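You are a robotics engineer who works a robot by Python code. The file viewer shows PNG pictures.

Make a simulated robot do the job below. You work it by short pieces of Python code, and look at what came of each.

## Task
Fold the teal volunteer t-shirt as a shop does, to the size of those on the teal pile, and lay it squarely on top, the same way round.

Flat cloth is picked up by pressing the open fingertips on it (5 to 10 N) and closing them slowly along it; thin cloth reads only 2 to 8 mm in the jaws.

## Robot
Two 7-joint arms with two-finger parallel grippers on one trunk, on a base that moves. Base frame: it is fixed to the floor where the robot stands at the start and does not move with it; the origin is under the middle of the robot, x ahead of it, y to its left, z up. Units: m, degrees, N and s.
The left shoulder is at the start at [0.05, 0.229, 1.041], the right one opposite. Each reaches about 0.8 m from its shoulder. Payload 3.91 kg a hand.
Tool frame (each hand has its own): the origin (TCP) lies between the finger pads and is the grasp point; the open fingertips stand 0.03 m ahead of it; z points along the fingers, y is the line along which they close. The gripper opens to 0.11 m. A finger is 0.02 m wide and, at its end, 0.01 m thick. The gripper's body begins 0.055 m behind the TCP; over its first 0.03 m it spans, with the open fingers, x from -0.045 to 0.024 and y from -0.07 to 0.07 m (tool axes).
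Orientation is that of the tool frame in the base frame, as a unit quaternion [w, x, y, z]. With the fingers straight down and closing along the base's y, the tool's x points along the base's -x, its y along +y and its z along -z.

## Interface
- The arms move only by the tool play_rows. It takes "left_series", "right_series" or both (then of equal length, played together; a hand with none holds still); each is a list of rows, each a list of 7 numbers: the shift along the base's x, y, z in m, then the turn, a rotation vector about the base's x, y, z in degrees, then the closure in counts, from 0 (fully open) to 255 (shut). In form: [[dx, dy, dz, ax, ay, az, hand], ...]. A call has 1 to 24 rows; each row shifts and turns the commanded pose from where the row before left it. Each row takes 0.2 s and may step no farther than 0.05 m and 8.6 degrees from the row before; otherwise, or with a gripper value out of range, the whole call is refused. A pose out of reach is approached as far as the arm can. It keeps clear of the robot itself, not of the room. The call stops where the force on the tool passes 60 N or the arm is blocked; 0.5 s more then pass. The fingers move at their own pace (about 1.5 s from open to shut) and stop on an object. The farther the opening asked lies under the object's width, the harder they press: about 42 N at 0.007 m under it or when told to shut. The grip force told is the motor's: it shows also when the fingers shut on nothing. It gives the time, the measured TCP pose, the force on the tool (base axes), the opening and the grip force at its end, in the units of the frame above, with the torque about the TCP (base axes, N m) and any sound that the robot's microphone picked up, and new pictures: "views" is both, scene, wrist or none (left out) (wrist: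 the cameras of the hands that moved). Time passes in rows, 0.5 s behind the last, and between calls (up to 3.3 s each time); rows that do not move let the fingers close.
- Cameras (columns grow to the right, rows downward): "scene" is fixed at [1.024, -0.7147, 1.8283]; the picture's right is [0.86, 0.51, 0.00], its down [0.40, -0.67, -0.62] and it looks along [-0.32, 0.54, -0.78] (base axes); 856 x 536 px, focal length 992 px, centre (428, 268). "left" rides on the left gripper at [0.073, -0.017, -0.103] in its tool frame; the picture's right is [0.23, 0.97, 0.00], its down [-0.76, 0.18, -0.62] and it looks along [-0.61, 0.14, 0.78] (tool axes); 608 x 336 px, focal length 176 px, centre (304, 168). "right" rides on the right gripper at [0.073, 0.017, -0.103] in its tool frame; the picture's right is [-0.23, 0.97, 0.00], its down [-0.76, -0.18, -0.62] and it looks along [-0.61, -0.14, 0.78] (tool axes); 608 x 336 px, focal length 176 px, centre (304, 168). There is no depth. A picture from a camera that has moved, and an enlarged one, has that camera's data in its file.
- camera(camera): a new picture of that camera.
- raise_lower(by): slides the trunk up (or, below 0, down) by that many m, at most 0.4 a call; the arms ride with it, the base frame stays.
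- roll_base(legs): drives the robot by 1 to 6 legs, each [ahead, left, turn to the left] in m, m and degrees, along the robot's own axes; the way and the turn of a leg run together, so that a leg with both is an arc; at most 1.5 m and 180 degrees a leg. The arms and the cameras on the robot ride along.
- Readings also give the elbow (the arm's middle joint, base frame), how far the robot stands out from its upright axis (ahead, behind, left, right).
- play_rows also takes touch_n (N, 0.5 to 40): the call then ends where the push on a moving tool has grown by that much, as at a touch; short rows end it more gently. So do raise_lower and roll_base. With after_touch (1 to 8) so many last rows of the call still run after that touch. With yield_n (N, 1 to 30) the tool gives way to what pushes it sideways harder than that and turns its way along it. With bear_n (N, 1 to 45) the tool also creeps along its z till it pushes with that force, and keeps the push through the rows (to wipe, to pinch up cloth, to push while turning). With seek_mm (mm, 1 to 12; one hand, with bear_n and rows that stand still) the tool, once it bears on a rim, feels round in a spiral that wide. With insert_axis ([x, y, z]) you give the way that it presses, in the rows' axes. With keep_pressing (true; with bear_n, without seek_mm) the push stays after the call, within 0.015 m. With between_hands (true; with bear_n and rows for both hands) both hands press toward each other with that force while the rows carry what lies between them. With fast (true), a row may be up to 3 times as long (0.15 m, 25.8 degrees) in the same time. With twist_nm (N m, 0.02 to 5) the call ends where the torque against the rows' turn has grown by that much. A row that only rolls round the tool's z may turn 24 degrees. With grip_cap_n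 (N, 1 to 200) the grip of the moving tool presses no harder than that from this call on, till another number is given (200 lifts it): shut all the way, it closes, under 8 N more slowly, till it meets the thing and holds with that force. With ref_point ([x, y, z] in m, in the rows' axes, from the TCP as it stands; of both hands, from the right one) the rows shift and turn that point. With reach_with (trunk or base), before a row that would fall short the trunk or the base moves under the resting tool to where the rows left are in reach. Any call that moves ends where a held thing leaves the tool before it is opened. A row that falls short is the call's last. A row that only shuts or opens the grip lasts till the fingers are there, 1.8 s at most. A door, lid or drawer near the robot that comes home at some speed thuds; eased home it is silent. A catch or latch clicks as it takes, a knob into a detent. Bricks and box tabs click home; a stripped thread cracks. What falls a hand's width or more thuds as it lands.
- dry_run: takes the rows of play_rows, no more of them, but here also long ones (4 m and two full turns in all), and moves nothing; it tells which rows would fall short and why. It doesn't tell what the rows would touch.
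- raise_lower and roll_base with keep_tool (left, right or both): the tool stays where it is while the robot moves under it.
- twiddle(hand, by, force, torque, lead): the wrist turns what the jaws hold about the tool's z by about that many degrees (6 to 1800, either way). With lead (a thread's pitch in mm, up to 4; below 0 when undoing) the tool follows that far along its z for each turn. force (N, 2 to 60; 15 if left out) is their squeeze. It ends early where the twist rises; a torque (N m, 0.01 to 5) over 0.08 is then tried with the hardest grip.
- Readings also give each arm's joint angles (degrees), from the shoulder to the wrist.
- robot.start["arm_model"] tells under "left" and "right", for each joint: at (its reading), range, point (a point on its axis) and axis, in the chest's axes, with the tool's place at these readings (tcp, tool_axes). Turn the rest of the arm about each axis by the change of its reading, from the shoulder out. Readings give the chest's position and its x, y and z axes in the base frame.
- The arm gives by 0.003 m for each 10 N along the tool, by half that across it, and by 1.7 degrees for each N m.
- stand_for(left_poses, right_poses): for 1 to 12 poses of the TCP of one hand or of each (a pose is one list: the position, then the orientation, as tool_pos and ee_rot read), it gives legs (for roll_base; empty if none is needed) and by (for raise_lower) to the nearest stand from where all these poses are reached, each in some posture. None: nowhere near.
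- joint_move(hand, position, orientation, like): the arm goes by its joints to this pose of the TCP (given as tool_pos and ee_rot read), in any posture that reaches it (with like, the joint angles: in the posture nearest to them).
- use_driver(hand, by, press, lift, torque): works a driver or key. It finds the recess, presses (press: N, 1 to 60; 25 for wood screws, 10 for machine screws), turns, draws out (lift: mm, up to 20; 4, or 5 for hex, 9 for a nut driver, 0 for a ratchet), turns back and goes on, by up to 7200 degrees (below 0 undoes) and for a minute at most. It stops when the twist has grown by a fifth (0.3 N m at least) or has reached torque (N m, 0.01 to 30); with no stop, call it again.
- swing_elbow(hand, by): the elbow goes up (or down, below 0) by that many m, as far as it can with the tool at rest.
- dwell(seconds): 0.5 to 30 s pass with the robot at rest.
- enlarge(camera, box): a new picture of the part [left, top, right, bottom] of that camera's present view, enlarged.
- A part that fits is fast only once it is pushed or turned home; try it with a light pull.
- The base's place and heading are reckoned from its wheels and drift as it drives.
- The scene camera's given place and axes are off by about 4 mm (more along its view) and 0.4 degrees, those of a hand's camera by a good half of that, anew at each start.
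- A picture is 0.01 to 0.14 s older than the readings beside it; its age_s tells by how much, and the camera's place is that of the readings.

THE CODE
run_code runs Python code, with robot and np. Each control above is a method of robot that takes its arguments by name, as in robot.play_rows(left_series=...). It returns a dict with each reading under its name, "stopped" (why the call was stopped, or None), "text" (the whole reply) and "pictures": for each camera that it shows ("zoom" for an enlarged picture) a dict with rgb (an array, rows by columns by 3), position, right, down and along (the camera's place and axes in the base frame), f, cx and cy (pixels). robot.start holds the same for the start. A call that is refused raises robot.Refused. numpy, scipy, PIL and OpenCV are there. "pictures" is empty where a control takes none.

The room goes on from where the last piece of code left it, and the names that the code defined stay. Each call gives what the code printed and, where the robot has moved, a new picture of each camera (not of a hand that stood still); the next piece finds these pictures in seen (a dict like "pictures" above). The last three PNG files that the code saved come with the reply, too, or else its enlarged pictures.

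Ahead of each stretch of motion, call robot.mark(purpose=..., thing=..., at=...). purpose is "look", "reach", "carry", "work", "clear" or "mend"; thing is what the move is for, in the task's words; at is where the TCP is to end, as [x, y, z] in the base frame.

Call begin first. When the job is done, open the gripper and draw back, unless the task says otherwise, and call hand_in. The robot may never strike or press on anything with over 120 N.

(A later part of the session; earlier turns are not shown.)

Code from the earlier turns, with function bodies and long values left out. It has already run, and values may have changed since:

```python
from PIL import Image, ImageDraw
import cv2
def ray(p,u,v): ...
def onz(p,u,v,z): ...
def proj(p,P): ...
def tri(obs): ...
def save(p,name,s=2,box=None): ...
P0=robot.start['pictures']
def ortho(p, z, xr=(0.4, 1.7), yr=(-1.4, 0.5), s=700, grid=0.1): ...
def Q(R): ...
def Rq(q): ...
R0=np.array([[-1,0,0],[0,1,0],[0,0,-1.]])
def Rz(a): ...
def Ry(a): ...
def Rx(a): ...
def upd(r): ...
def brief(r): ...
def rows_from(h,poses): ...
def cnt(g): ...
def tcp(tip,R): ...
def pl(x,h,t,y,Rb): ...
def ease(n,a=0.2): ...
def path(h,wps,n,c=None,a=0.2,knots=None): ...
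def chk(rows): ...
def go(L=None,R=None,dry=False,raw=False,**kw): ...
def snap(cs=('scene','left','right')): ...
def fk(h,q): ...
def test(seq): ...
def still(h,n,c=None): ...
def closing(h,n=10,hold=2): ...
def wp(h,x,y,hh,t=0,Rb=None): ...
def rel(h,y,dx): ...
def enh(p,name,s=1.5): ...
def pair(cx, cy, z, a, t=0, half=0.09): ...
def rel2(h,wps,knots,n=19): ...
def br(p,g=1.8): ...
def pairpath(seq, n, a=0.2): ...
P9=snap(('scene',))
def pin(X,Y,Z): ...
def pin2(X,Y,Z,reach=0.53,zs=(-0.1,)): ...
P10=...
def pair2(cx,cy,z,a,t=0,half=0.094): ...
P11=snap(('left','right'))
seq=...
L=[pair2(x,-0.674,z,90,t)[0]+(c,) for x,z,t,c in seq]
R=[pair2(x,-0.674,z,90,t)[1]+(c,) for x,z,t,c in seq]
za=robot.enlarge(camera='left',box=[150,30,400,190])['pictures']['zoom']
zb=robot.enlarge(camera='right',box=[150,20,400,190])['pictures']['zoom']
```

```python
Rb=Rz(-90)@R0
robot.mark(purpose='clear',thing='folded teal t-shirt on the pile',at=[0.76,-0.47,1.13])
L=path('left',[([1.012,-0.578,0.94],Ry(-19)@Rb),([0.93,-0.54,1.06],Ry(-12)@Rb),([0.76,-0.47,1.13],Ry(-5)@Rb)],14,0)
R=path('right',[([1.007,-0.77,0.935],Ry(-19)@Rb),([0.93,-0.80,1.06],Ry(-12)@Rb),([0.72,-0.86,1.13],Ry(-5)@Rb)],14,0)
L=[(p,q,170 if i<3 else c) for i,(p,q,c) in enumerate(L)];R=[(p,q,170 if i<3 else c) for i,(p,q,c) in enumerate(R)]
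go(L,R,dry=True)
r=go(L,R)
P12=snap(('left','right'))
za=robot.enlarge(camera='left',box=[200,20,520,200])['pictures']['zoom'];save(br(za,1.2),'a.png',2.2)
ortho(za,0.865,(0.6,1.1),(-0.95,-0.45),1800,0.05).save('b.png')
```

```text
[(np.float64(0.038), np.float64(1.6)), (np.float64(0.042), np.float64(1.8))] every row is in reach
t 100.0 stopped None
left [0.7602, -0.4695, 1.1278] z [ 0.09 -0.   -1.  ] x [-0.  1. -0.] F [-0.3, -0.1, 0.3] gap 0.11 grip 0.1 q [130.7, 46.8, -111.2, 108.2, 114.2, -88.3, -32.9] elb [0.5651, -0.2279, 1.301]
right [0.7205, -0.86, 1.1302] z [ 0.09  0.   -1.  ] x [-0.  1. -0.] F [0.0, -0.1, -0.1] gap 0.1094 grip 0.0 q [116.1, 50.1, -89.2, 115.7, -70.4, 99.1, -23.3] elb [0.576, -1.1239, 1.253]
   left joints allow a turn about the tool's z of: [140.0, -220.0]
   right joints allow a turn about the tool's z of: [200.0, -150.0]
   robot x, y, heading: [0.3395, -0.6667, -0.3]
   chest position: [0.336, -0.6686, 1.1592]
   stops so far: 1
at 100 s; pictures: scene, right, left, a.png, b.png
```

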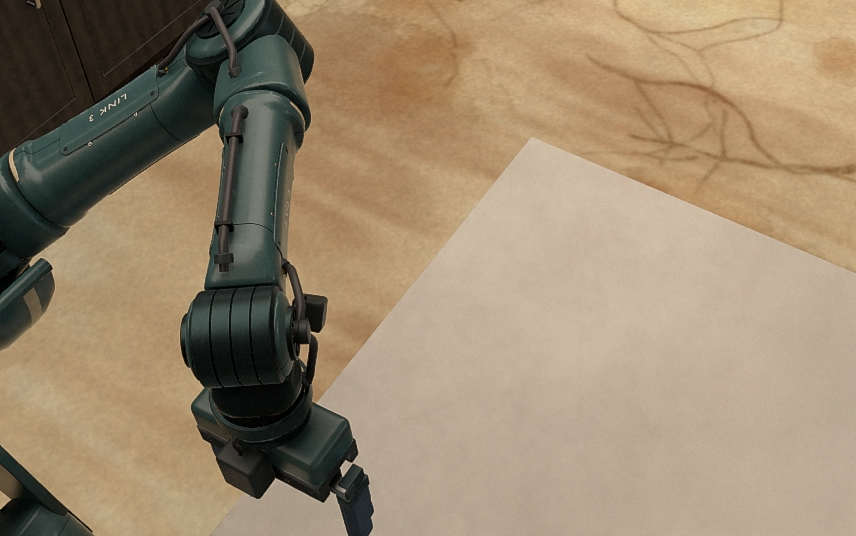

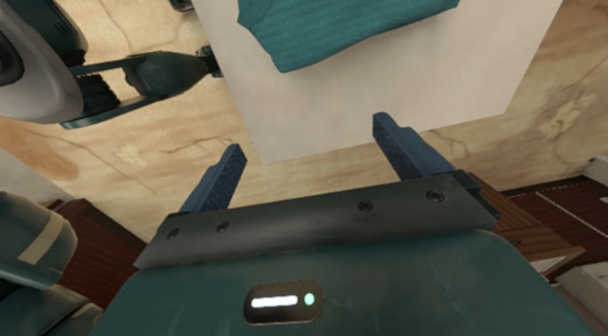

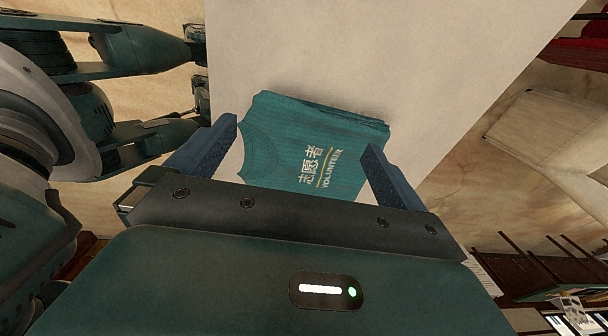

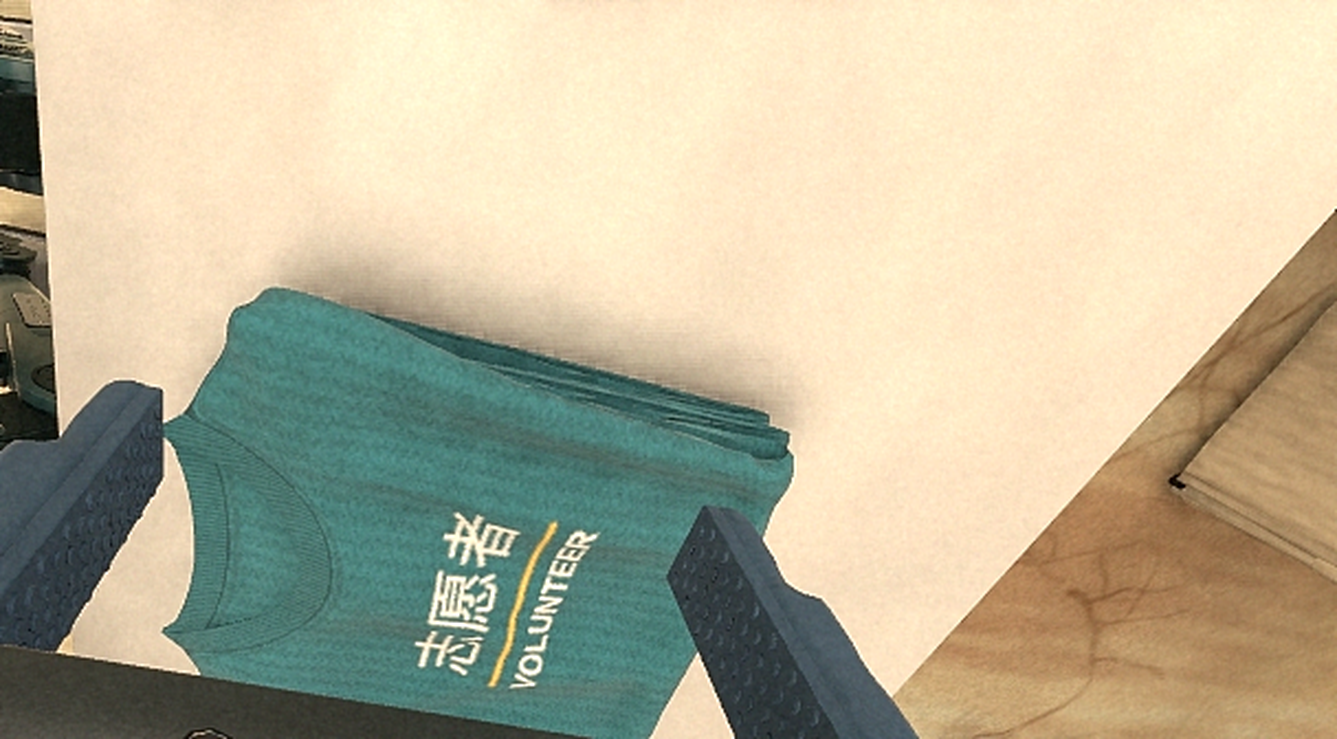

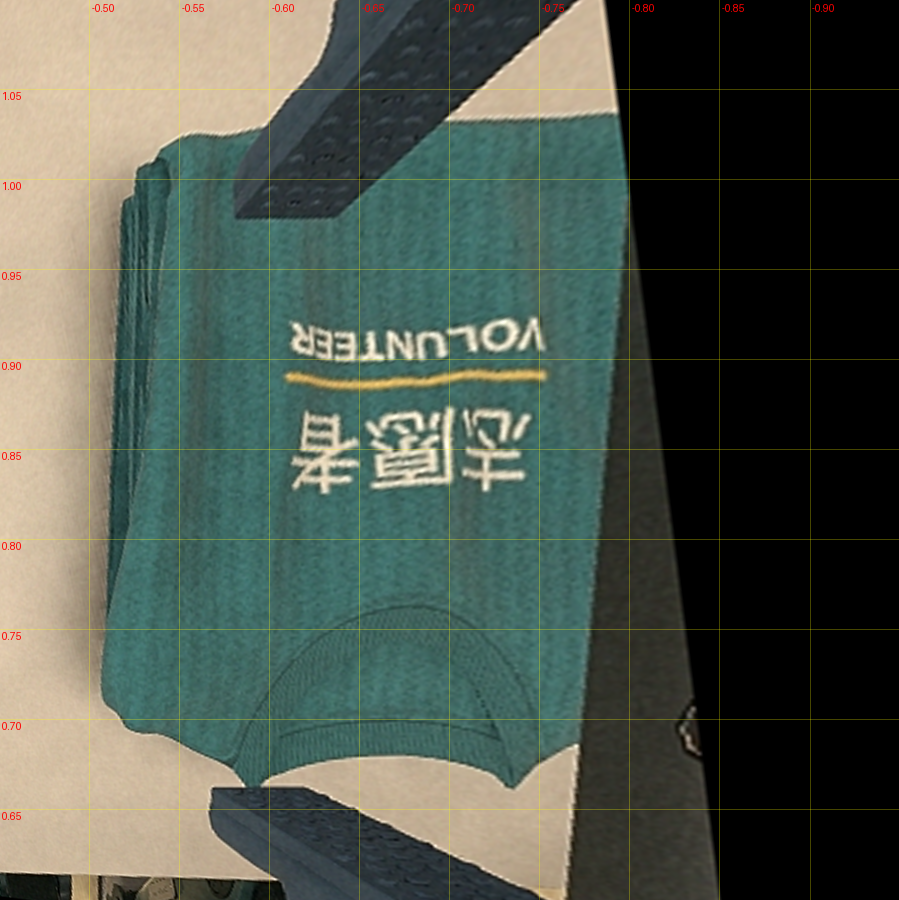

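```python
zb=robot.enlarge(camera='right',box=[220,0,480,110])['pictures']['zoom'];save(br(zb,1.4),'a.png',2.2)
def outline(im,xr,yr,s):
    d=ImageDraw.Draw(im)
    pts=[(1.026,-0.536),(0.70,-0.529),(0.675,-0.575),(0.66,-0.59),(0.675,-0.665),(0.66,-0.74),(0.675,-0.755),(0.697,-0.818),(0.78,-0.819),(0.92,-0.81),(1.022,-0.813),(1.026,-0.536)]
    d.line([((yr[1]-y)*s,(xr[1]-x)*s) for x,y in pts],fill=(255,0,0));return im
xr,yr=(0.6,1.1),(-0.95,-0.45)
outline(ortho(zb,0.855,xr,yr,1800,0.05),xr,yr,1800).save('b.png')
outline(ortho(za,0.86,xr,yr,1800,0.05),xr,yr,1800).save('c.png')
print(P12['left']['position'],P12['right']['position'])
```

```text
[ 0.7339 -0.3967  1.2292] [ 0.7279 -0.7878  1.2346]
at 100 s; pictures: a.png, b.png, c.png
```

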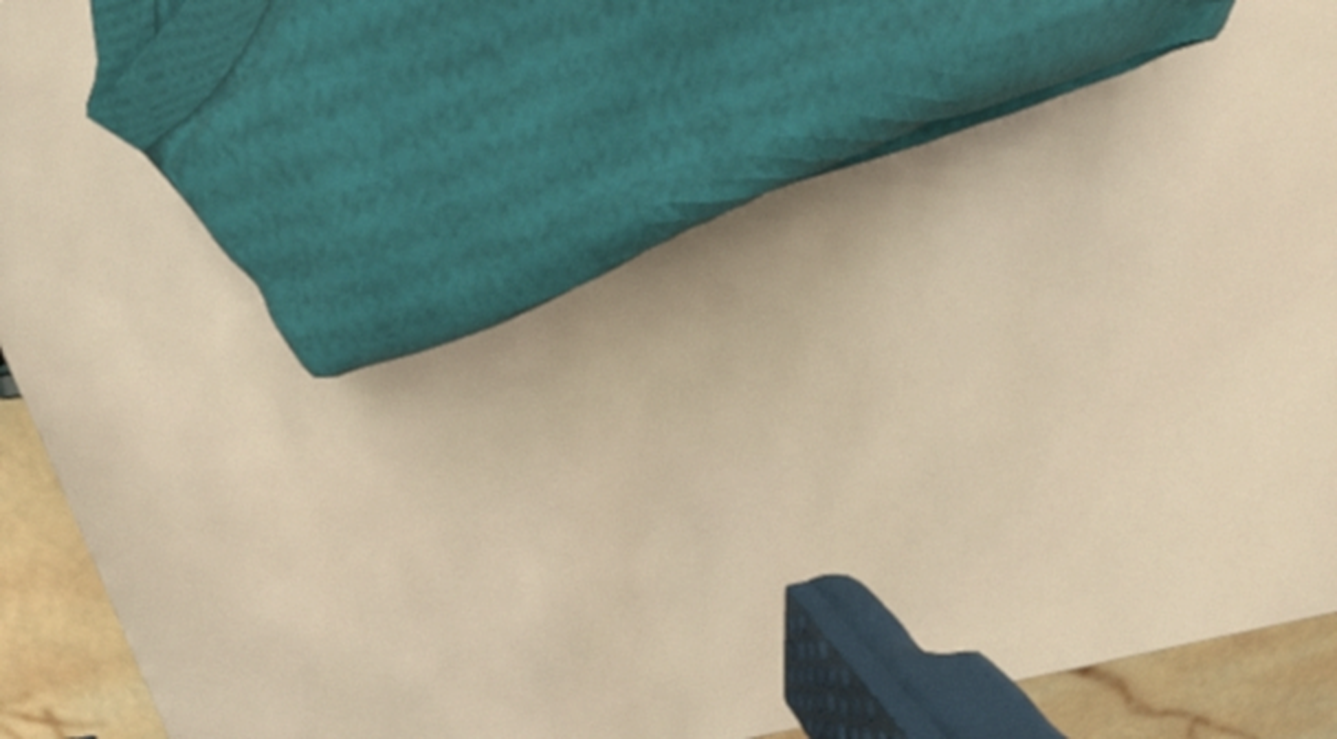

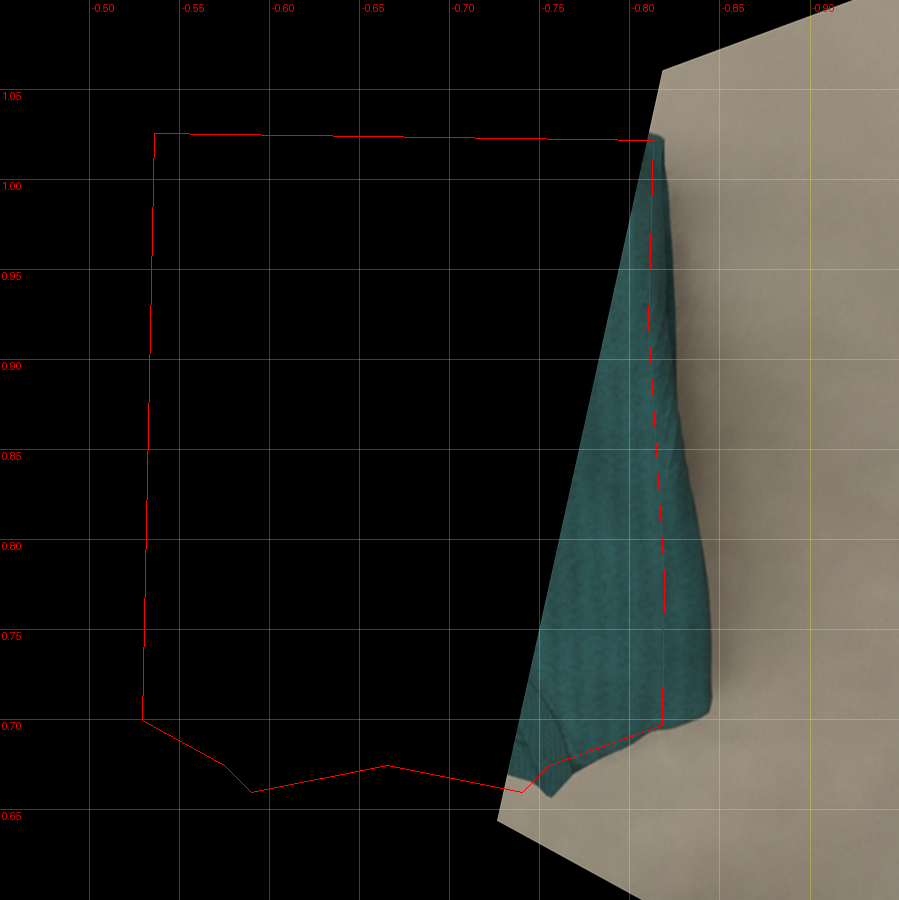

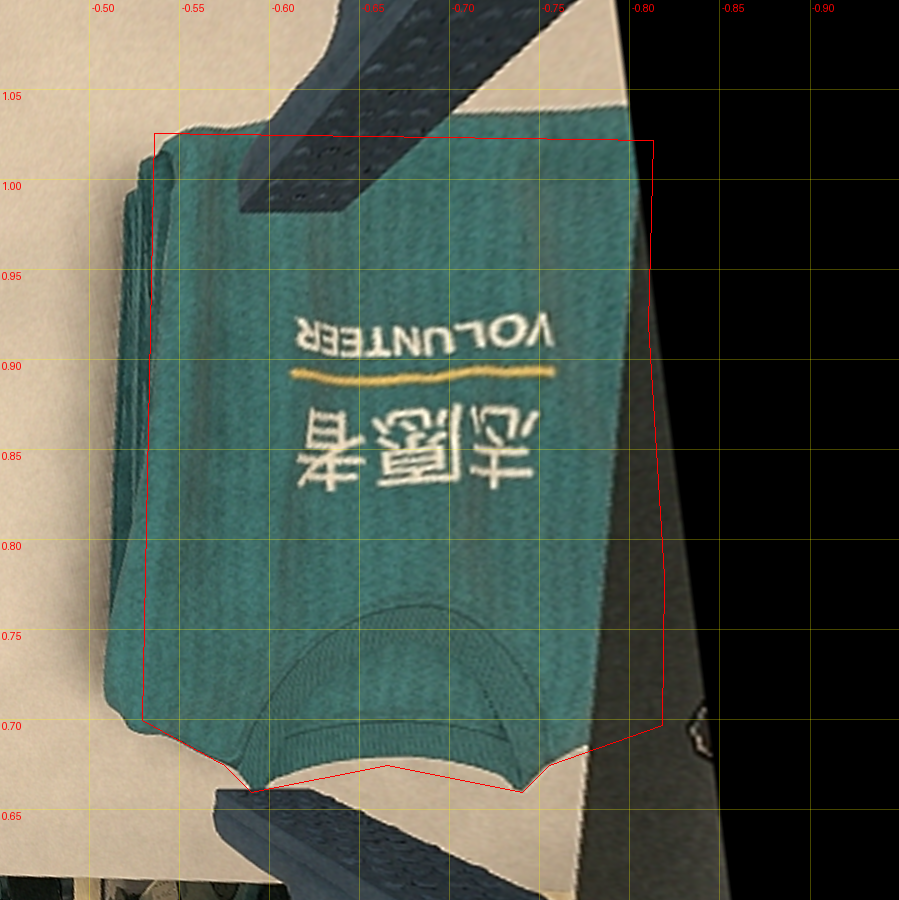

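```python
def hp(x,y,z,phi=18,yaw=0):
    R=Rz(yaw)@Ry(-(90-phi))@Rz(-90)@R0; return (tcp([x,y,z],R),R)
for back in (0.15,0.2,0.25):
  for yaw in (0,20):
    seqL=[(0.63,-0.53,0.875),(0.68,-0.53,0.855),(0.735,-0.535,0.85),(0.735,-0.585,0.87),(0.66,-0.57,0.885)]
    seqR=[(0.63,-0.825,0.875),(0.68,-0.825,0.855),(0.735,-0.822,0.85),(0.735,-0.772,0.87),(0.66,-0.785,0.885)]
    print(back,yaw,end=' ')
    go([hp(x+back,y,z,18,-yaw)+(200,) for x,y,z in seqL],[hp(x+back,y,z,18,yaw)+(200,) for x,y,z in seqR],dry=True)
print(np.round(ortho(P0['right'],0,(-0.6,0.2),(-1.2,0),50,0).size))
```

```text
0.15 0 [(np.float64(0.251), np.float64(66.8)), (np.float64(0.25), np.float64(66.8))] right hand would fall short: row 1, 2, 3, 4, 5 (row 1: joint 3, 4, 5 at its end (1 is at the shoulder); short by 0.059 m and 16.0 degrees; another posture of the arm reaches the last pose; with reach_with the robot looks for a place from which the rows are in reach)
0.15 20 [(np.float64(0.249), np.float64(69.4)), (np.float64(0.249), np.float64(69.3))] right hand would fall short: row 1, 2, 3, 4, 5 (row 1: joint 4, 5 at its end (1 is at the shoulder); short by 0.071 m and 19.0 degrees; another posture of the arm reaches the last pose; with reach_with the robot looks for a place from which the rows are in reach)
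0.2 0 [(np.float64(0.254), np.float64(66.8)), (np.float64(0.261), np.float64(66.8))] right hand would fall short: row 1, 2, 3, 4, 5 (row 1: joint 5 at its end (1 is at the shoulder); short by 0.061 m and 15.0 degrees; another posture of the arm reaches the last pose; with reach_with the robot looks for a place from which the rows are in reach)
0.2 20 [(np.float64(0.252), np.float64(69.4)), (np.float64(0.261), np.float64(69.3))] right hand would fall short: row 1, 2 (row 1: joint 5 at its end (1 is at the shoulder); short by 0.066 m and 17.0 degrees; another posture of the arm reaches the last pose; with reach_with the robot looks for a place from which the rows are in reach)
0.25 0 [(np.float64(0.267), np.float64(66.8)), (np.float64(0.281), np.float64(66.8))] right hand would fall short: row 1, 2, 3, 4, 5 (row 1: joint 5 at its end (1 is at the shoulder); short by 0.064 m and 15.0 degrees; another posture of the arm reaches the last pose; with reach_with the robot looks for a place from which the rows are in reach)
0.25 20 [(np.float64(0.266), np.float64(69.4)), (np.float64(0.281), np.float64(69.3))] right hand would fall short: row 1 (row 1: joint 5 at its end (1 is at the shoulder); short by 0.06 m and 15.0 degrees; another posture of the arm reaches the last pose; with reach_with the robot looks for a place from which the rows are in reach)
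[60 40]
at 100 s; pictures: scene
```

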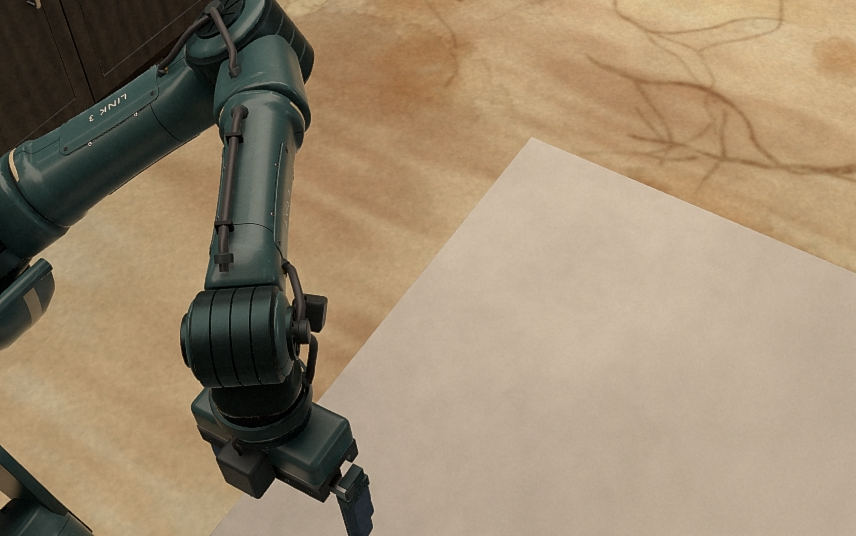

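```python
robot.mark(purpose='mend',thing='folded teal t-shirt, left shoulder fold that rolled out',at=[0.61,-0.51,0.885])
r=robot.roll_base(legs=[[-0.22,0,0]]);upd(r);brief(r)
L=path('left',[([0.565,-0.49,0.98],Rz(-8)@Ry(-50)@Rb),hp(0.635,-0.513,0.878,18,-15)],13,cnt(0.03))
go(L,dry=True)
r=go(L)
P13=snap(('left','right'))
za=robot.enlarge(camera='left',box=[180,20,440,190])['pictures']['zoom']
def rot(p,k,name,g=1.4,s=2): save(np.ascontiguousarray(np.rot90(br(p,g),k)),name,s)
rot(za,1,'a.png');rot(P13['left'],1,'b.png',1.2,1.6)
```

```text
t 102.0 stopped None
left [0.5365, -0.4695, 1.1279] z [ 0.09 -0.   -1.  ] x [ 0.  1. -0.] F [-0.2, -0.2, 0.1] gap 0.11 grip 0.0 q [130.7, 46.8, -111.2, 108.2, 114.2, -88.3, -33.0] elb [0.3421, -0.2271, 1.301]
right [0.4954, -0.8596, 1.1305] z [ 0.09  0.   -1.  ] x [-0.  1.  0.] F [0.0, -0.1, -0.1] gap 0.1094 grip 0.0 q [116.1, 50.2, -89.2, 115.7, -70.4, 99.1, -23.3] elb [0.35, -1.1242, 1.2529]
   robot x, y, heading: [0.111, -0.6678, -0.6]
   chest position: [0.1116, -0.6671, 1.1591]
   stops so far: 1
[(np.float64(0.025), np.float64(7.3))] every row is in reach
t 105.5 stopped None
left [0.6078, -0.5052, 0.887] z [ 0.92 -0.24 -0.31] x [0.26 0.97 0.  ] F [-0.7, 0.0, 0.1] gap 0.0305 grip 0.0 q [79.3, 50.0, -123.1, 119.0, -25.7, -59.9, 25.8] elb [0.3721, -0.2141, 1.109]
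right [0.4951, -0.8595, 1.1302] z [ 0.09  0.   -1.  ] x [0. 1. 0.] F [0.0, -0.1, -0.2] gap 0.1094 grip 0.1 q [116.5, 50.1, -89.7, 115.7, -70.3, 98.8, -23.4] elb [0.3489, -1.123, 1.2549]
   left joints allow a turn about the tool's z of: [210.0, -280.0]
   robot x, y, heading: [0.1118, -0.6668, -0.6]
   chest position: [0.1113, -0.6671, 1.159]
   stops so far: 1
at 106 s; pictures: scene, right, left, a.png, b.png
```

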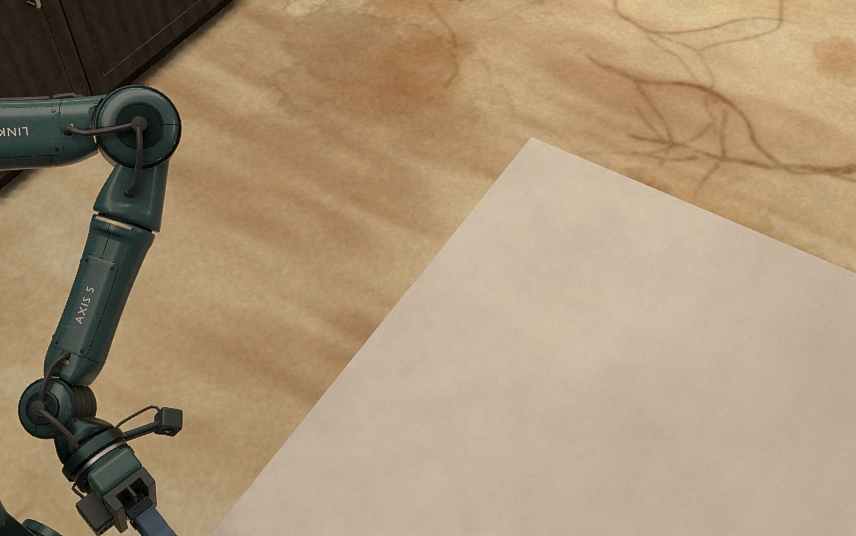

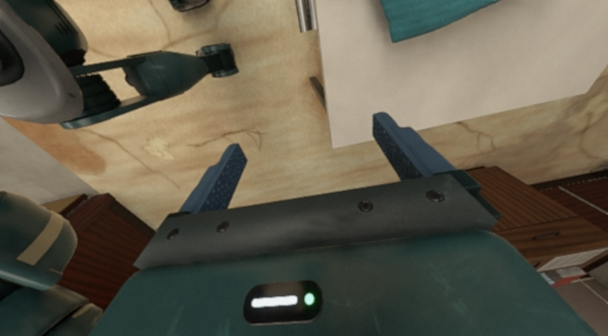

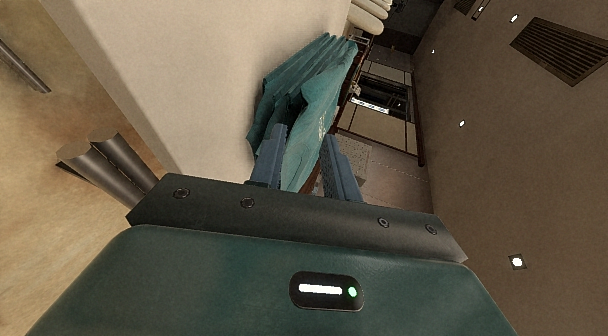

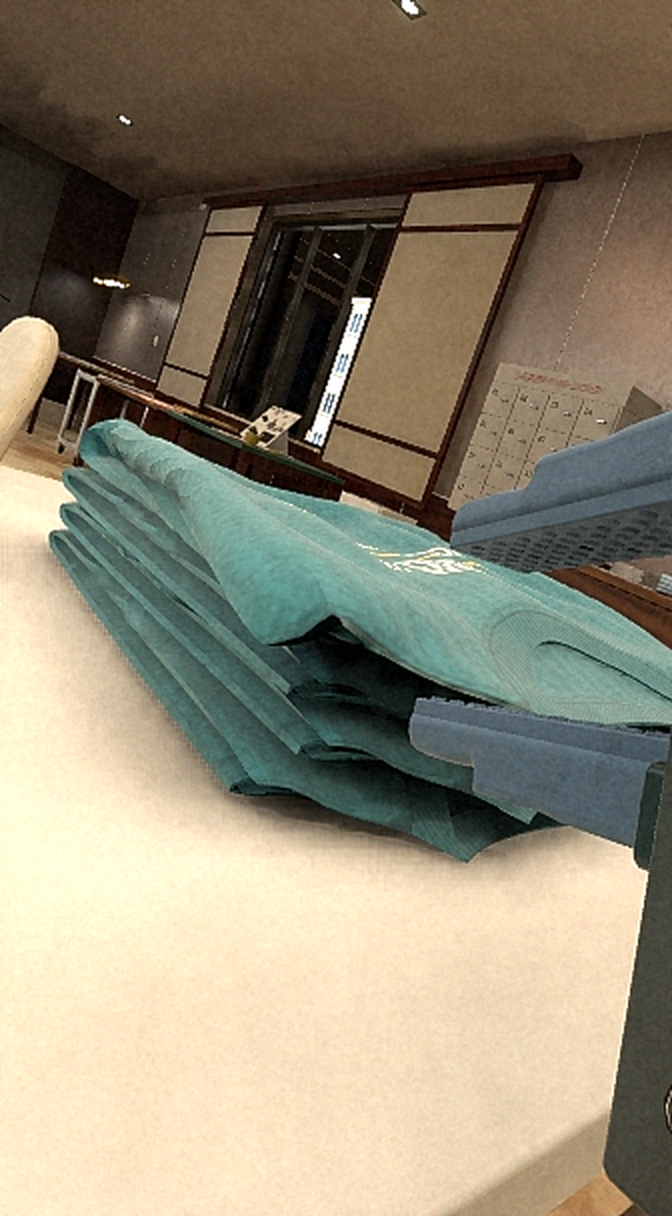

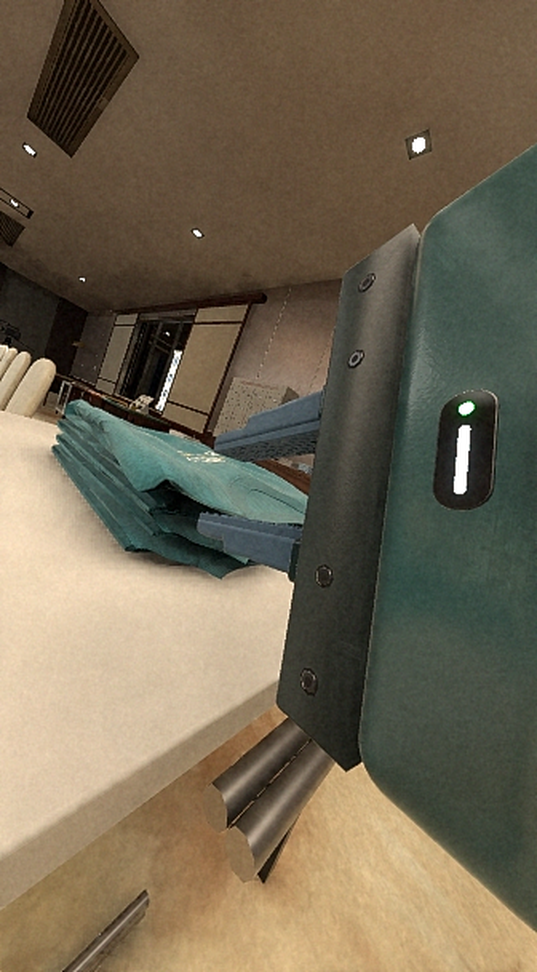

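```python
zc=robot.enlarge(camera='left',box=[268,68,338,128])['pictures']['zoom']
def upright(p,target,f,size=(1000,750),g=2.0,gam=0.8):
    o=np.array(p['position']);a=np.array(target)-o;a/=np.linalg.norm(a);rr=np.cross(a,[0,0,1]);rr/=np.linalg.norm(rr);dd=np.cross(a,rr)
    q=dict(position=o,along=a,right=rr,down=dd,f=f,cx=size[0]/2,cy=size[1]/2)
    U,V=np.meshgrid(np.arange(size[0])+.5,np.arange(size[1])+.5)
    D=a+((U-q['cx'])/f)[...,None]*rr+((V-q['cy'])/f)[...,None]*dd
    z=D@p['along'];u=p['cx']+p['f']*(D@p['right'])/z;v=p['cy']+p['f']*(D@p['down'])/z
    im=cv2.remap(p['rgb'],(u-.5).astype('f4'),(v-.5).astype('f4'),cv2.INTER_CUBIC)
    q['rgb']=np.clip(255*(im/255*g)**gam,0,255).astype('u1');return q
u1=upright(zc,[0.70,-0.53,0.86],2800,g=1.3,gam=0.6);save(u1,'a.png',1)
u2=upright(za,[0.72,-0.58,0.85],1200,(1200,700),g=1.1,gam=0.7);save(u2,'b.png',1)
print(P13['left']['position'])
print('tube',tri([(P13['right'],306,30),(P13['left'],118,205)]),tri([(P0['right'],203,166),(P13['left'],90,158)]),tri([(P0['right'],147,176),(P13['right'],306,30)]))
```

```text
[ 0.5271 -0.4083  0.9035]
tube (array([ 0.56458491, -0.79326839,  0.5372    ]), [array([-2. ,  0.6]), array([ 3.3, -2.4])]) (array([ 0.57372168, -0.59884519,  0.64186893]), [array([-0.5,  0.1]), array([-1.1, -1.3])]) (array([ 0.55791085, -0.79263829,  0.66036704]), [array([0.3, 0.2]), array([-0.3,  0.3])])
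at 106 s; pictures: a.png, b.png
```

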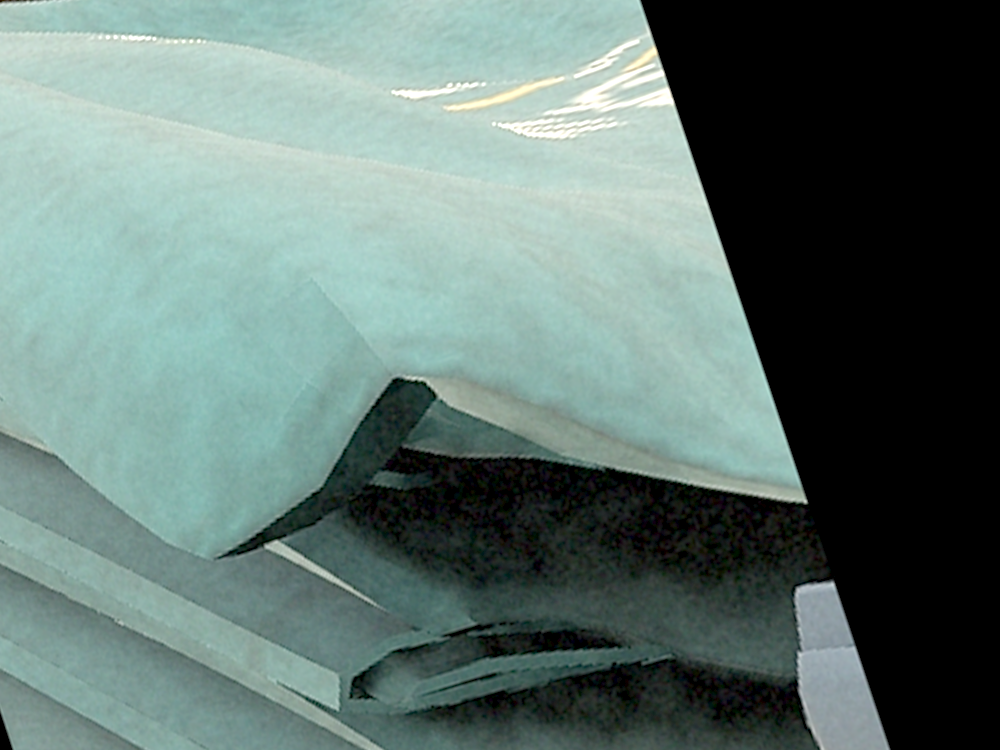

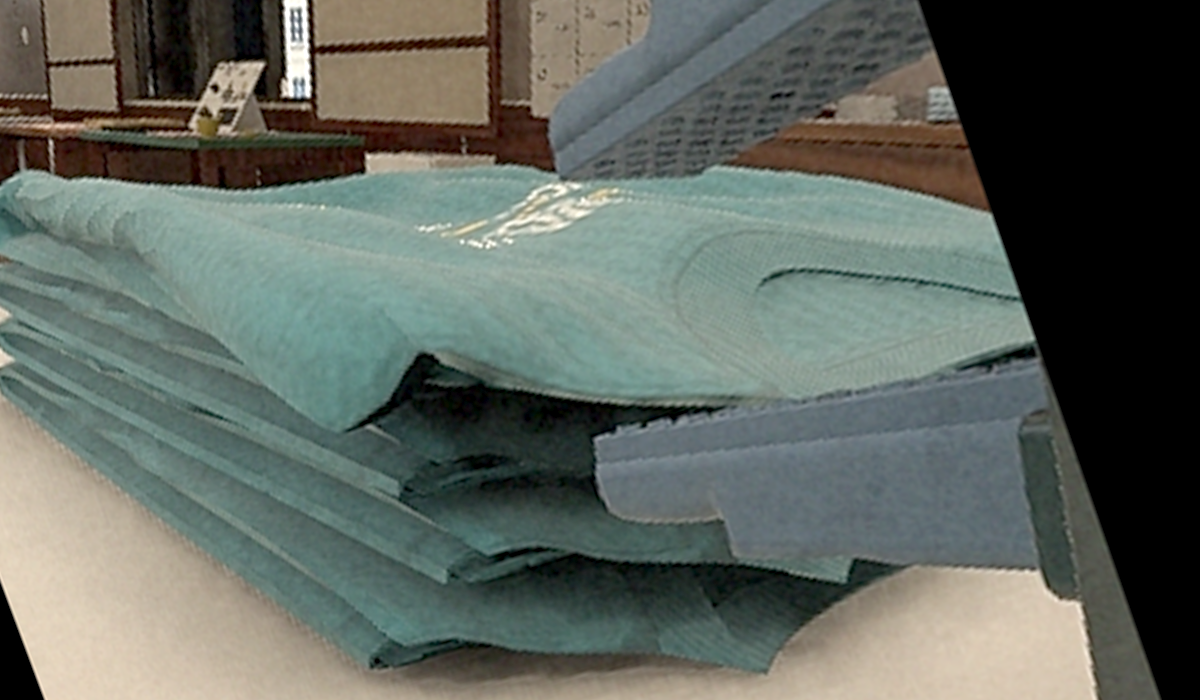

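```python
def onx(p,u,v,x):
    o,d=ray(p,u,v); return o+d*(x-o[0])/d[0]
def prev(x,y,z=0.86):
    uv=proj(P12['left'],[x,y,z]);return (P12['left'],uv[0],uv[1])
print('corner',tri([(u1,215,557),prev(0.711,-0.509)]))
print('apex',tri([(u1,400,378),prev(0.694,-0.523)]))
print('neckpt',tri([(u2,800,402),prev(0.659,-0.591)]))
for n,uv,xs in (('flap a',(402,448),(0.71,0.72)),('flap b',(600,466),(0.715,0.73)),('facet',(400,480),(0.71,0.73)),('pile top corner',(345,700),(0.695,0.70)),('top edge',(600,458),(0.68,0.69))):
    print(n,[np.round(onx(u1,*uv,x),3) for x in xs])
acc=[robot.enlarge(camera='left',box=[275,72,335,132])['pictures']['zoom'] for i in range(6)]
m=dict(acc[0]);m['rgb']=np.mean([a['rgb'] for a in acc],0).astype('f4')
u3=upright(m,[0.705,-0.545,0.855],3200,(1200,750),g=2.2,gam=0.55);save(u3,'a.png',1)
```

```text
corner (array([ 0.71068229, -0.5119636 ,  0.84635574]), [array([15.4, -5.3]), array([ 0.3, -0.5])])
apex (array([ 0.69532945, -0.52016025,  0.86247819]), [array([ 27.2, -10. ]), array([ 0.6, -0.9])])
neckpt (array([ 0.66263082, -0.58898939,  0.85100611]), [array([ 36.7, -17.7]), array([ 2.6, -2.3])])
flap a [array([ 0.71 , -0.527,  0.853]), array([ 0.72 , -0.534,  0.85 ])]
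flap b [array([ 0.715, -0.551,  0.847]), array([ 0.73 , -0.563,  0.842])]
facet [array([ 0.71 , -0.527,  0.85 ]), array([ 0.73 , -0.54 ,  0.844])]
pile top corner [array([ 0.695, -0.513,  0.838]), array([ 0.7  , -0.516,  0.837])]
top edge [array([ 0.68 , -0.525,  0.858]), array([ 0.69 , -0.532,  0.855])]
code44:10: RuntimeWarning: invalid value encountered in power
  q['rgb']=np.clip(255*(im/255*g)**gam,0,255).astype('u1');return q
code44:10: RuntimeWarning: invalid value encountered in cast
  q['rgb']=np.clip(255*(im/255*g)**gam,0,255).astype('u1');return q
at 106 s; pictures: a.png
```

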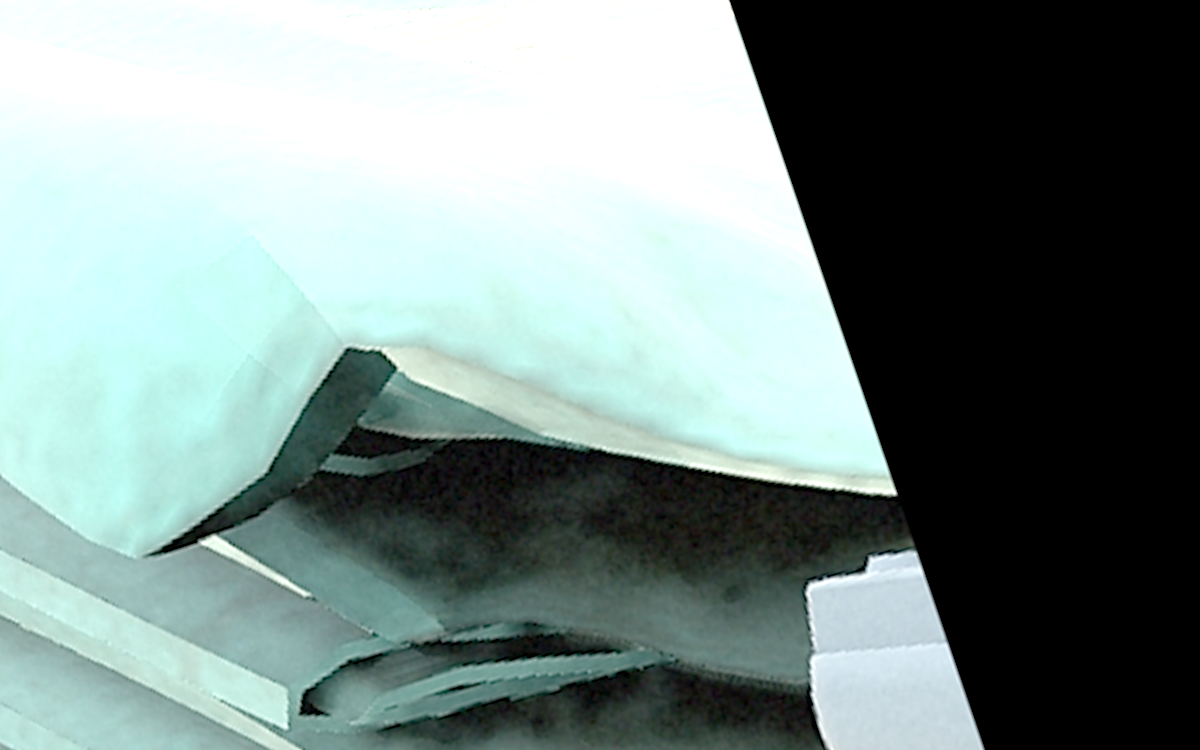

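```python
for yaw,phi in ((15,18),(25,18),(25,25),(35,20),(15,30)):
    a=np.radians(yaw);dv=np.array([np.cos(a),np.sin(a),0]);m0=np.array([0.72,-0.825,0.855])
    s0=m0-0.08*dv+[0,0,0.025]
    Rp=path('right',[([0.56,-0.87,1.0],Rz(yaw*0.6)@Ry(-45)@Rb),hp(*s0,phi,yaw)],12,cnt(0.03))
    Rp+=[hp(*(m0+0.025*dv),phi,yaw)+(200,),hp(*(m0+0.025*dv+[0,0.05,0.02]),phi,yaw)+(200,),hp(*(m0-0.06*dv+[0,0.05,0.03]),phi,yaw)+(200,)]
    print(yaw,phi,end=' ');go(None,Rp,dry=True)
```

```text
15 18 [(np.float64(0.108), np.float64(7.8))] right hand would fall short: row 9, 10, 11, 12, 13, 14, 15 (row 9: joint 5 at its end (1 is at the shoulder); short by 0.018 m and 4.0 degrees; another posture of the arm reaches the last pose; with reach_with the robot looks for a place from which the rows are in reach)
25 18 [(np.float64(0.108), np.float64(8.2))] every row is in reach
25 25 [(np.float64(0.108), np.float64(8.1))] every row is in reach
35 20 [(np.float64(0.108), np.float64(8.8))] every row is in reach
15 30 [(np.float64(0.108), np.float64(7.7))] right hand would fall short: row 11, 12, 13, 14, 15 (row 11: joint 5 at its end (1 is at the shoulder); short by 0.017 m and 2.0 degrees; another posture of the arm reaches the last pose; with reach_with the robot looks for a place from which the rows are in reach)
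at 106 s; pictures: scene
```

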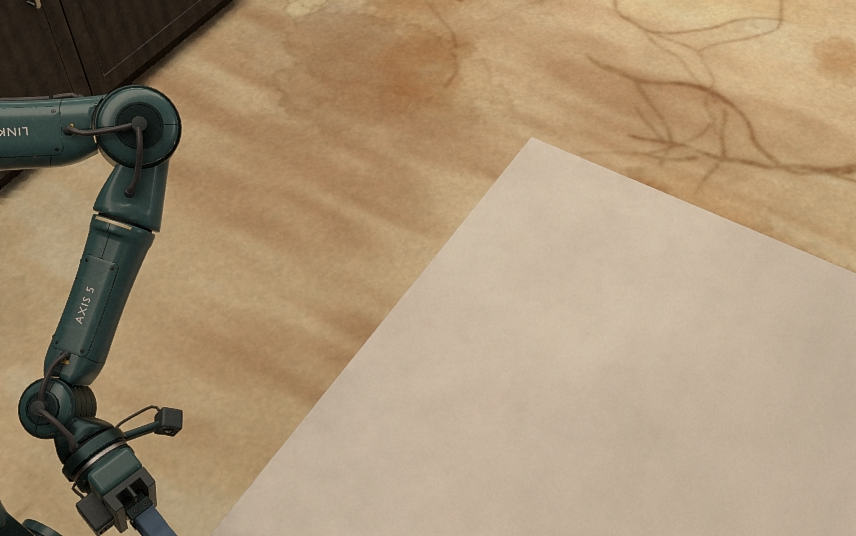

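```python
robot.mark(purpose='mend',thing='folded teal t-shirt, right shoulder fold that rolled out',at=[0.625,-0.87,0.88])
Rp=path('right',[([0.56,-0.87,1.0],Rz(15)@Ry(-45)@Rb),hp(0.65,-0.86,0.872,17,25)],13,cnt(0.03))
go(None,Rp,dry=True)
r=go(None,Rp)
P14=snap(('left','right'))
def avg(cam,box,n=4):
    acc=[robot.enlarge(camera=cam,box=box)['pictures']['zoom'] for i in range(n)]
    m=dict(acc[0]);m['rgb']=np.mean([a['rgb'] for a in acc],0).astype('u1');return m
uv=proj(P14['right'],[0.715,-0.82,0.855]);print(uv,P14['right']['position'])
zc=avg('right',[int(uv[0]-45),int(uv[1]-40),int(uv[0]+45),int(uv[1]+40)])
u4=upright(zc,[0.715,-0.82,0.855],2600,(1200,750),g=1.6,gam=0.6);save(u4,'a.png',1)
zd=avg('right',[200,0,420,180],1)
u5=upright(zd,[0.715,-0.80,0.855],1000,(1200,750),g=1.3,gam=0.7);save(u5,'b.png',1)
```

```text
[(np.float64(0.027), np.float64(7.8))] every row is in reach
t 109.3 stopped None
left [0.6079, -0.5051, 0.8874] z [ 0.92 -0.24 -0.31] x [0.26 0.97 0.  ] F [-0.5, 0.0, -0.2] gap 0.0305 grip 0.0 q [79.3, 50.0, -123.1, 119.0, -25.7, -59.8, 25.8] elb [0.3721, -0.2141, 1.109]
right [0.6244, -0.8722, 0.8803] z [ 0.87  0.41 -0.29] x [-0.43  0.9   0.  ] F [0.1, -0.1, -0.3] gap 0.0304 grip 0.1 q [7.7, 45.1, -29.3, 111.0, -163.0, 21.2, -63.0] elb [0.2052, -1.1101, 0.938]
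   right joints allow a turn about the tool's z of: [160.0, -110.0]
   robot x, y, heading: [0.1118, -0.6668, -0.6]
   chest position: [0.1114, -0.6671, 1.1594]
   stops so far: 1
[307.03141652  98.86661196] [ 0.5085 -0.847   0.9268]
at 109 s; pictures: scene, right, a.png, b.png
```

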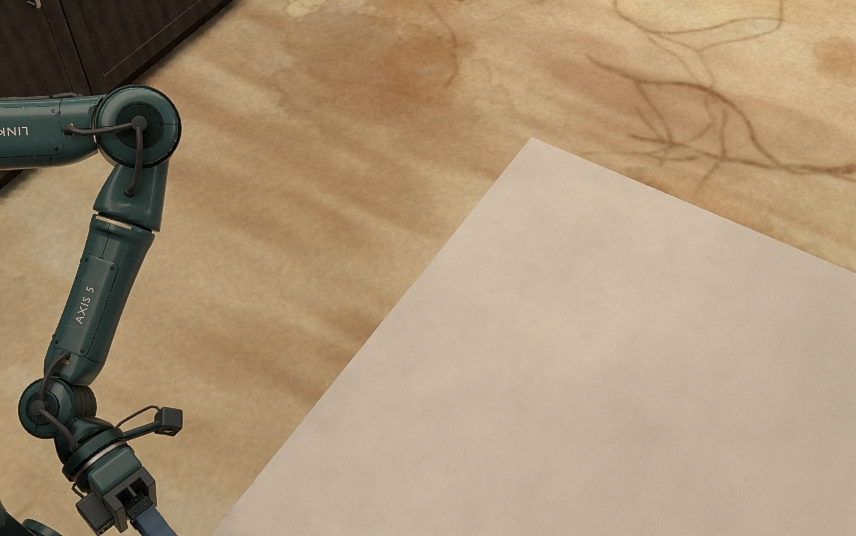

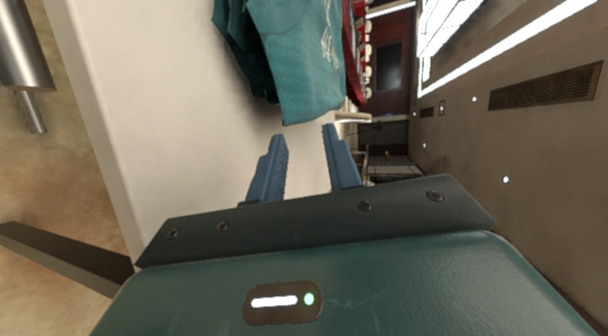

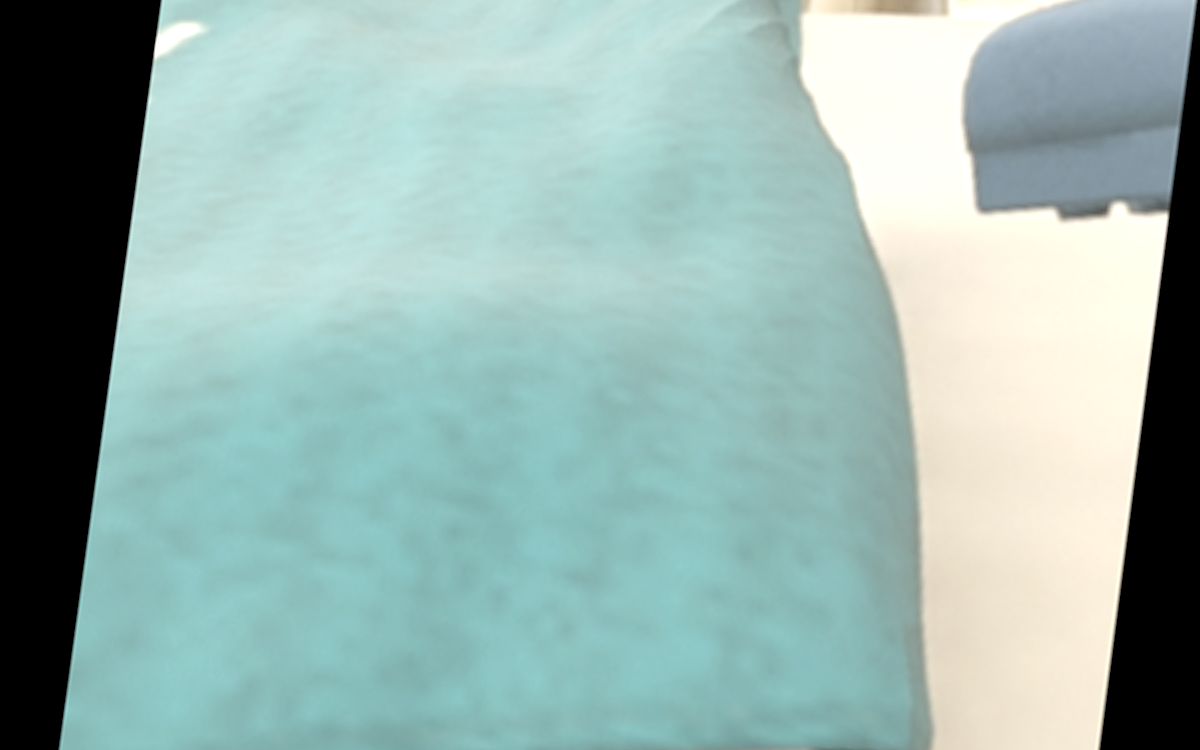

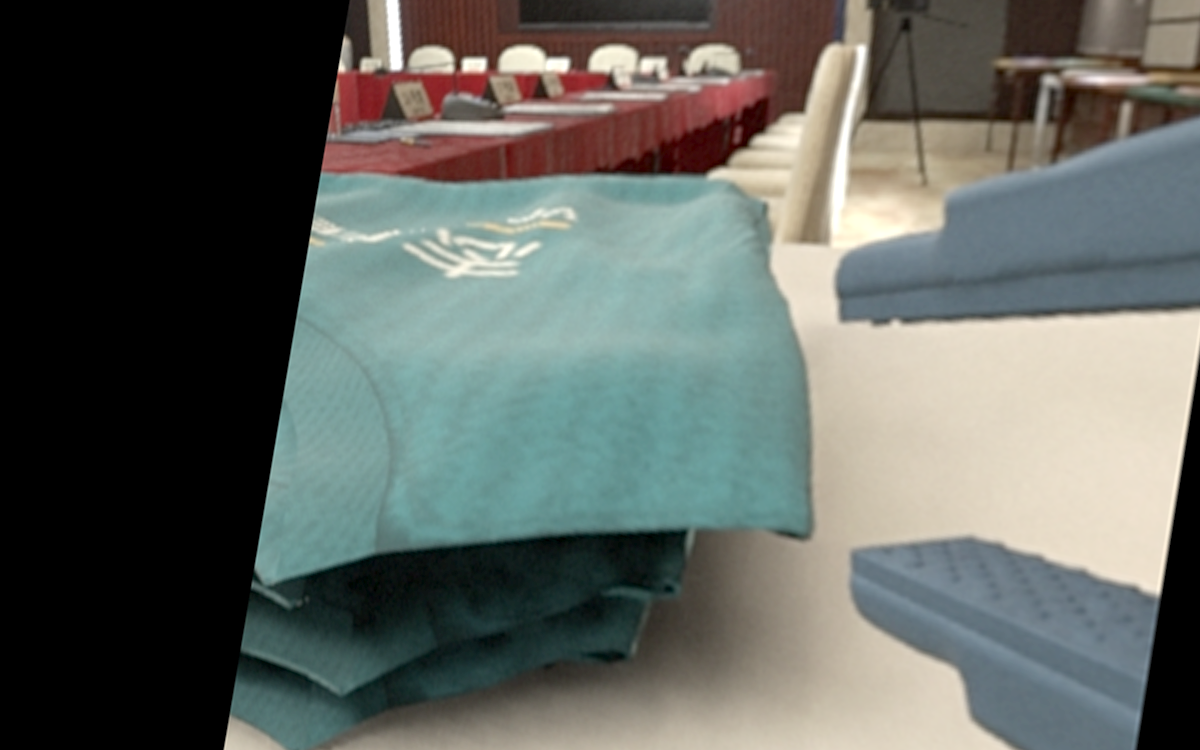

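```python
def prevR(x,y,z=0.855):
    uv=proj(P12['right'],[x,y,z]);return (P12['right'],uv[0],uv[1])
print('corner',tri([(u5,808,537),prevR(0.704,-0.845)]))
print('neck',tri([(u5,268,585),prevR(0.657,-0.757)]))
for n,uv,xs in (('pile top corner',(680,592),(0.70,0.71,0.72)),('pile side',(692,535),(0.73,0.75)),('bottom corner',(633,655),(0.71,0.73)),('edge',(808,420),(0.74,0.76)),('edge2',(795,335),(0.79,0.82)),('brow',(650,355),(0.76,0.79)),('far',(765,208),(1.0,1.02))):
    print(n,[np.round(onx(u5,*uv,x),3) for x in xs])
print('table edge',[np.round(onz(P14['right'],*uv,0.779),3) for uv in ((72,0),(130,165),(152,215))],[np.round(onz(P12['right'],*uv,0.779),3) for uv in ((193,0),(263,164))])
```

```text
corner (array([ 0.70217998, -0.84854652,  0.82690712]), [array([ 3.3, -0.2]), array([-0.1, -0.4])])
neck (array([ 0.65193   , -0.75380833,  0.83190336]), [array([8.5, 0. ]), array([-0.8, -0.8])])
pile top corner [array([ 0.7  , -0.821,  0.811]), array([ 0.71 , -0.82 ,  0.805]), array([ 0.72 , -0.819,  0.799])]
pile side [array([ 0.73, -0.82,  0.81]), array([ 0.75 , -0.818,  0.799])]
bottom corner [array([ 0.71 , -0.809,  0.787]), array([ 0.73 , -0.805,  0.773])]
edge [array([ 0.74 , -0.846,  0.839]), array([ 0.76 , -0.846,  0.831])]
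edge2 [array([ 0.79 , -0.84 ,  0.845]), array([ 0.82 , -0.84 ,  0.837])]
brow [array([ 0.76 , -0.803,  0.846]), array([ 0.79 , -0.798,  0.836])]
far [array([ 1.   , -0.817,  0.848]), array([ 1.02 , -0.816,  0.844])]
table edge [array([ 0.572, -0.774,  0.779]), array([ 0.572, -0.864,  0.779]), array([ 0.575, -0.901,  0.779])] [array([ 0.58 , -0.703,  0.779]), array([ 0.568, -1.084,  0.779])]
at 109 s; pictures: none, as the robot has not moved
```

```python
robot.mark(purpose='mend',thing='folded teal t-shirt, pat the right shoulder fold flush',at=[0.726,-0.835,0.848])
Rp=path('right',[hp(0.70,-0.882,0.853,17,26),hp(0.75,-0.872,0.839,17,26)],8,255,a=0.3)
go(None,Rp+[hp(0.752,-0.822,0.84,17,26)+(255,)],dry=True)
r=go(None,Rp)
def look(name,T=[0.74,-0.81,0.845],f=700):
    z=avg('right',[170,0,440,180],1);u=upright(z,T,f,(1100,700),g=1.3,gam=0.7);save(u,name,1);return u
u6=look('a.png')
if r['stopped'] is None:
    Rp=path('right',[hp(0.752,-0.822,0.84,17,26)],8,255,a=0.3)
    r=go(None,Rp,touch_n=3)
    u7=look('b.png')
```

```text
[(np.float64(0.05), np.float64(0.3))] every row is in reach
t 111.3 stopped None
left [0.6078, -0.5052, 0.8873] z [ 0.92 -0.24 -0.31] x [0.26 0.97 0.  ] F [-0.7, 0.0, -0.1] gap 0.0305 grip 0.0 q [79.4, 50.0, -123.1, 119.1, -25.5, -59.8, 25.8] elb [0.3721, -0.2141, 1.109]
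right [0.7238, -0.8844, 0.8478] z [ 0.86  0.41 -0.29] x [-0.43  0.9  -0.01] F [-0.1, -0.1, -0.2] gap 0.0 grip 32.1 q [28.4, 39.5, -42.9, 84.2, -139.3, 11.3, -83.4] elb [0.288, -1.0839, 0.947]
   right joints allow a turn about the tool's z of: [220.0, -120.0]
   robot x, y, heading: [0.1118, -0.6668, -0.6]
   chest position: [0.1114, -0.6671, 1.1586]
   stops so far: 1
t 113.8 stopped None
left [0.6078, -0.5052, 0.8875] z [ 0.92 -0.24 -0.31] x [0.26 0.97 0.  ] F [-0.8, 0.1, -0.2] gap 0.0305 grip 0.0 q [79.4, 50.0, -123.1, 119.1, -25.5, -59.8, 25.8] elb [0.3721, -0.2141, 1.109]
right [0.7261, -0.8352, 0.8492] z [ 0.86  0.42 -0.3 ] x [-0.44  0.9   0.  ] F [-0.5, -1.7, -0.1] gap 0.0 grip 32.5 q [26.3, 30.8, -37.9, 84.9, -147.1, 17.2, -83.2] elb [0.2931, -1.046, 0.9211]
   right joints allow a turn about the tool's z of: [150.0, -110.0]
   robot x, y, heading: [0.1118, -0.6668, -0.6]
   chest position: [0.1112, -0.6672, 1.1587]
   stops so far: 1
at 114 s; pictures: scene, right, a.png, b.png
```

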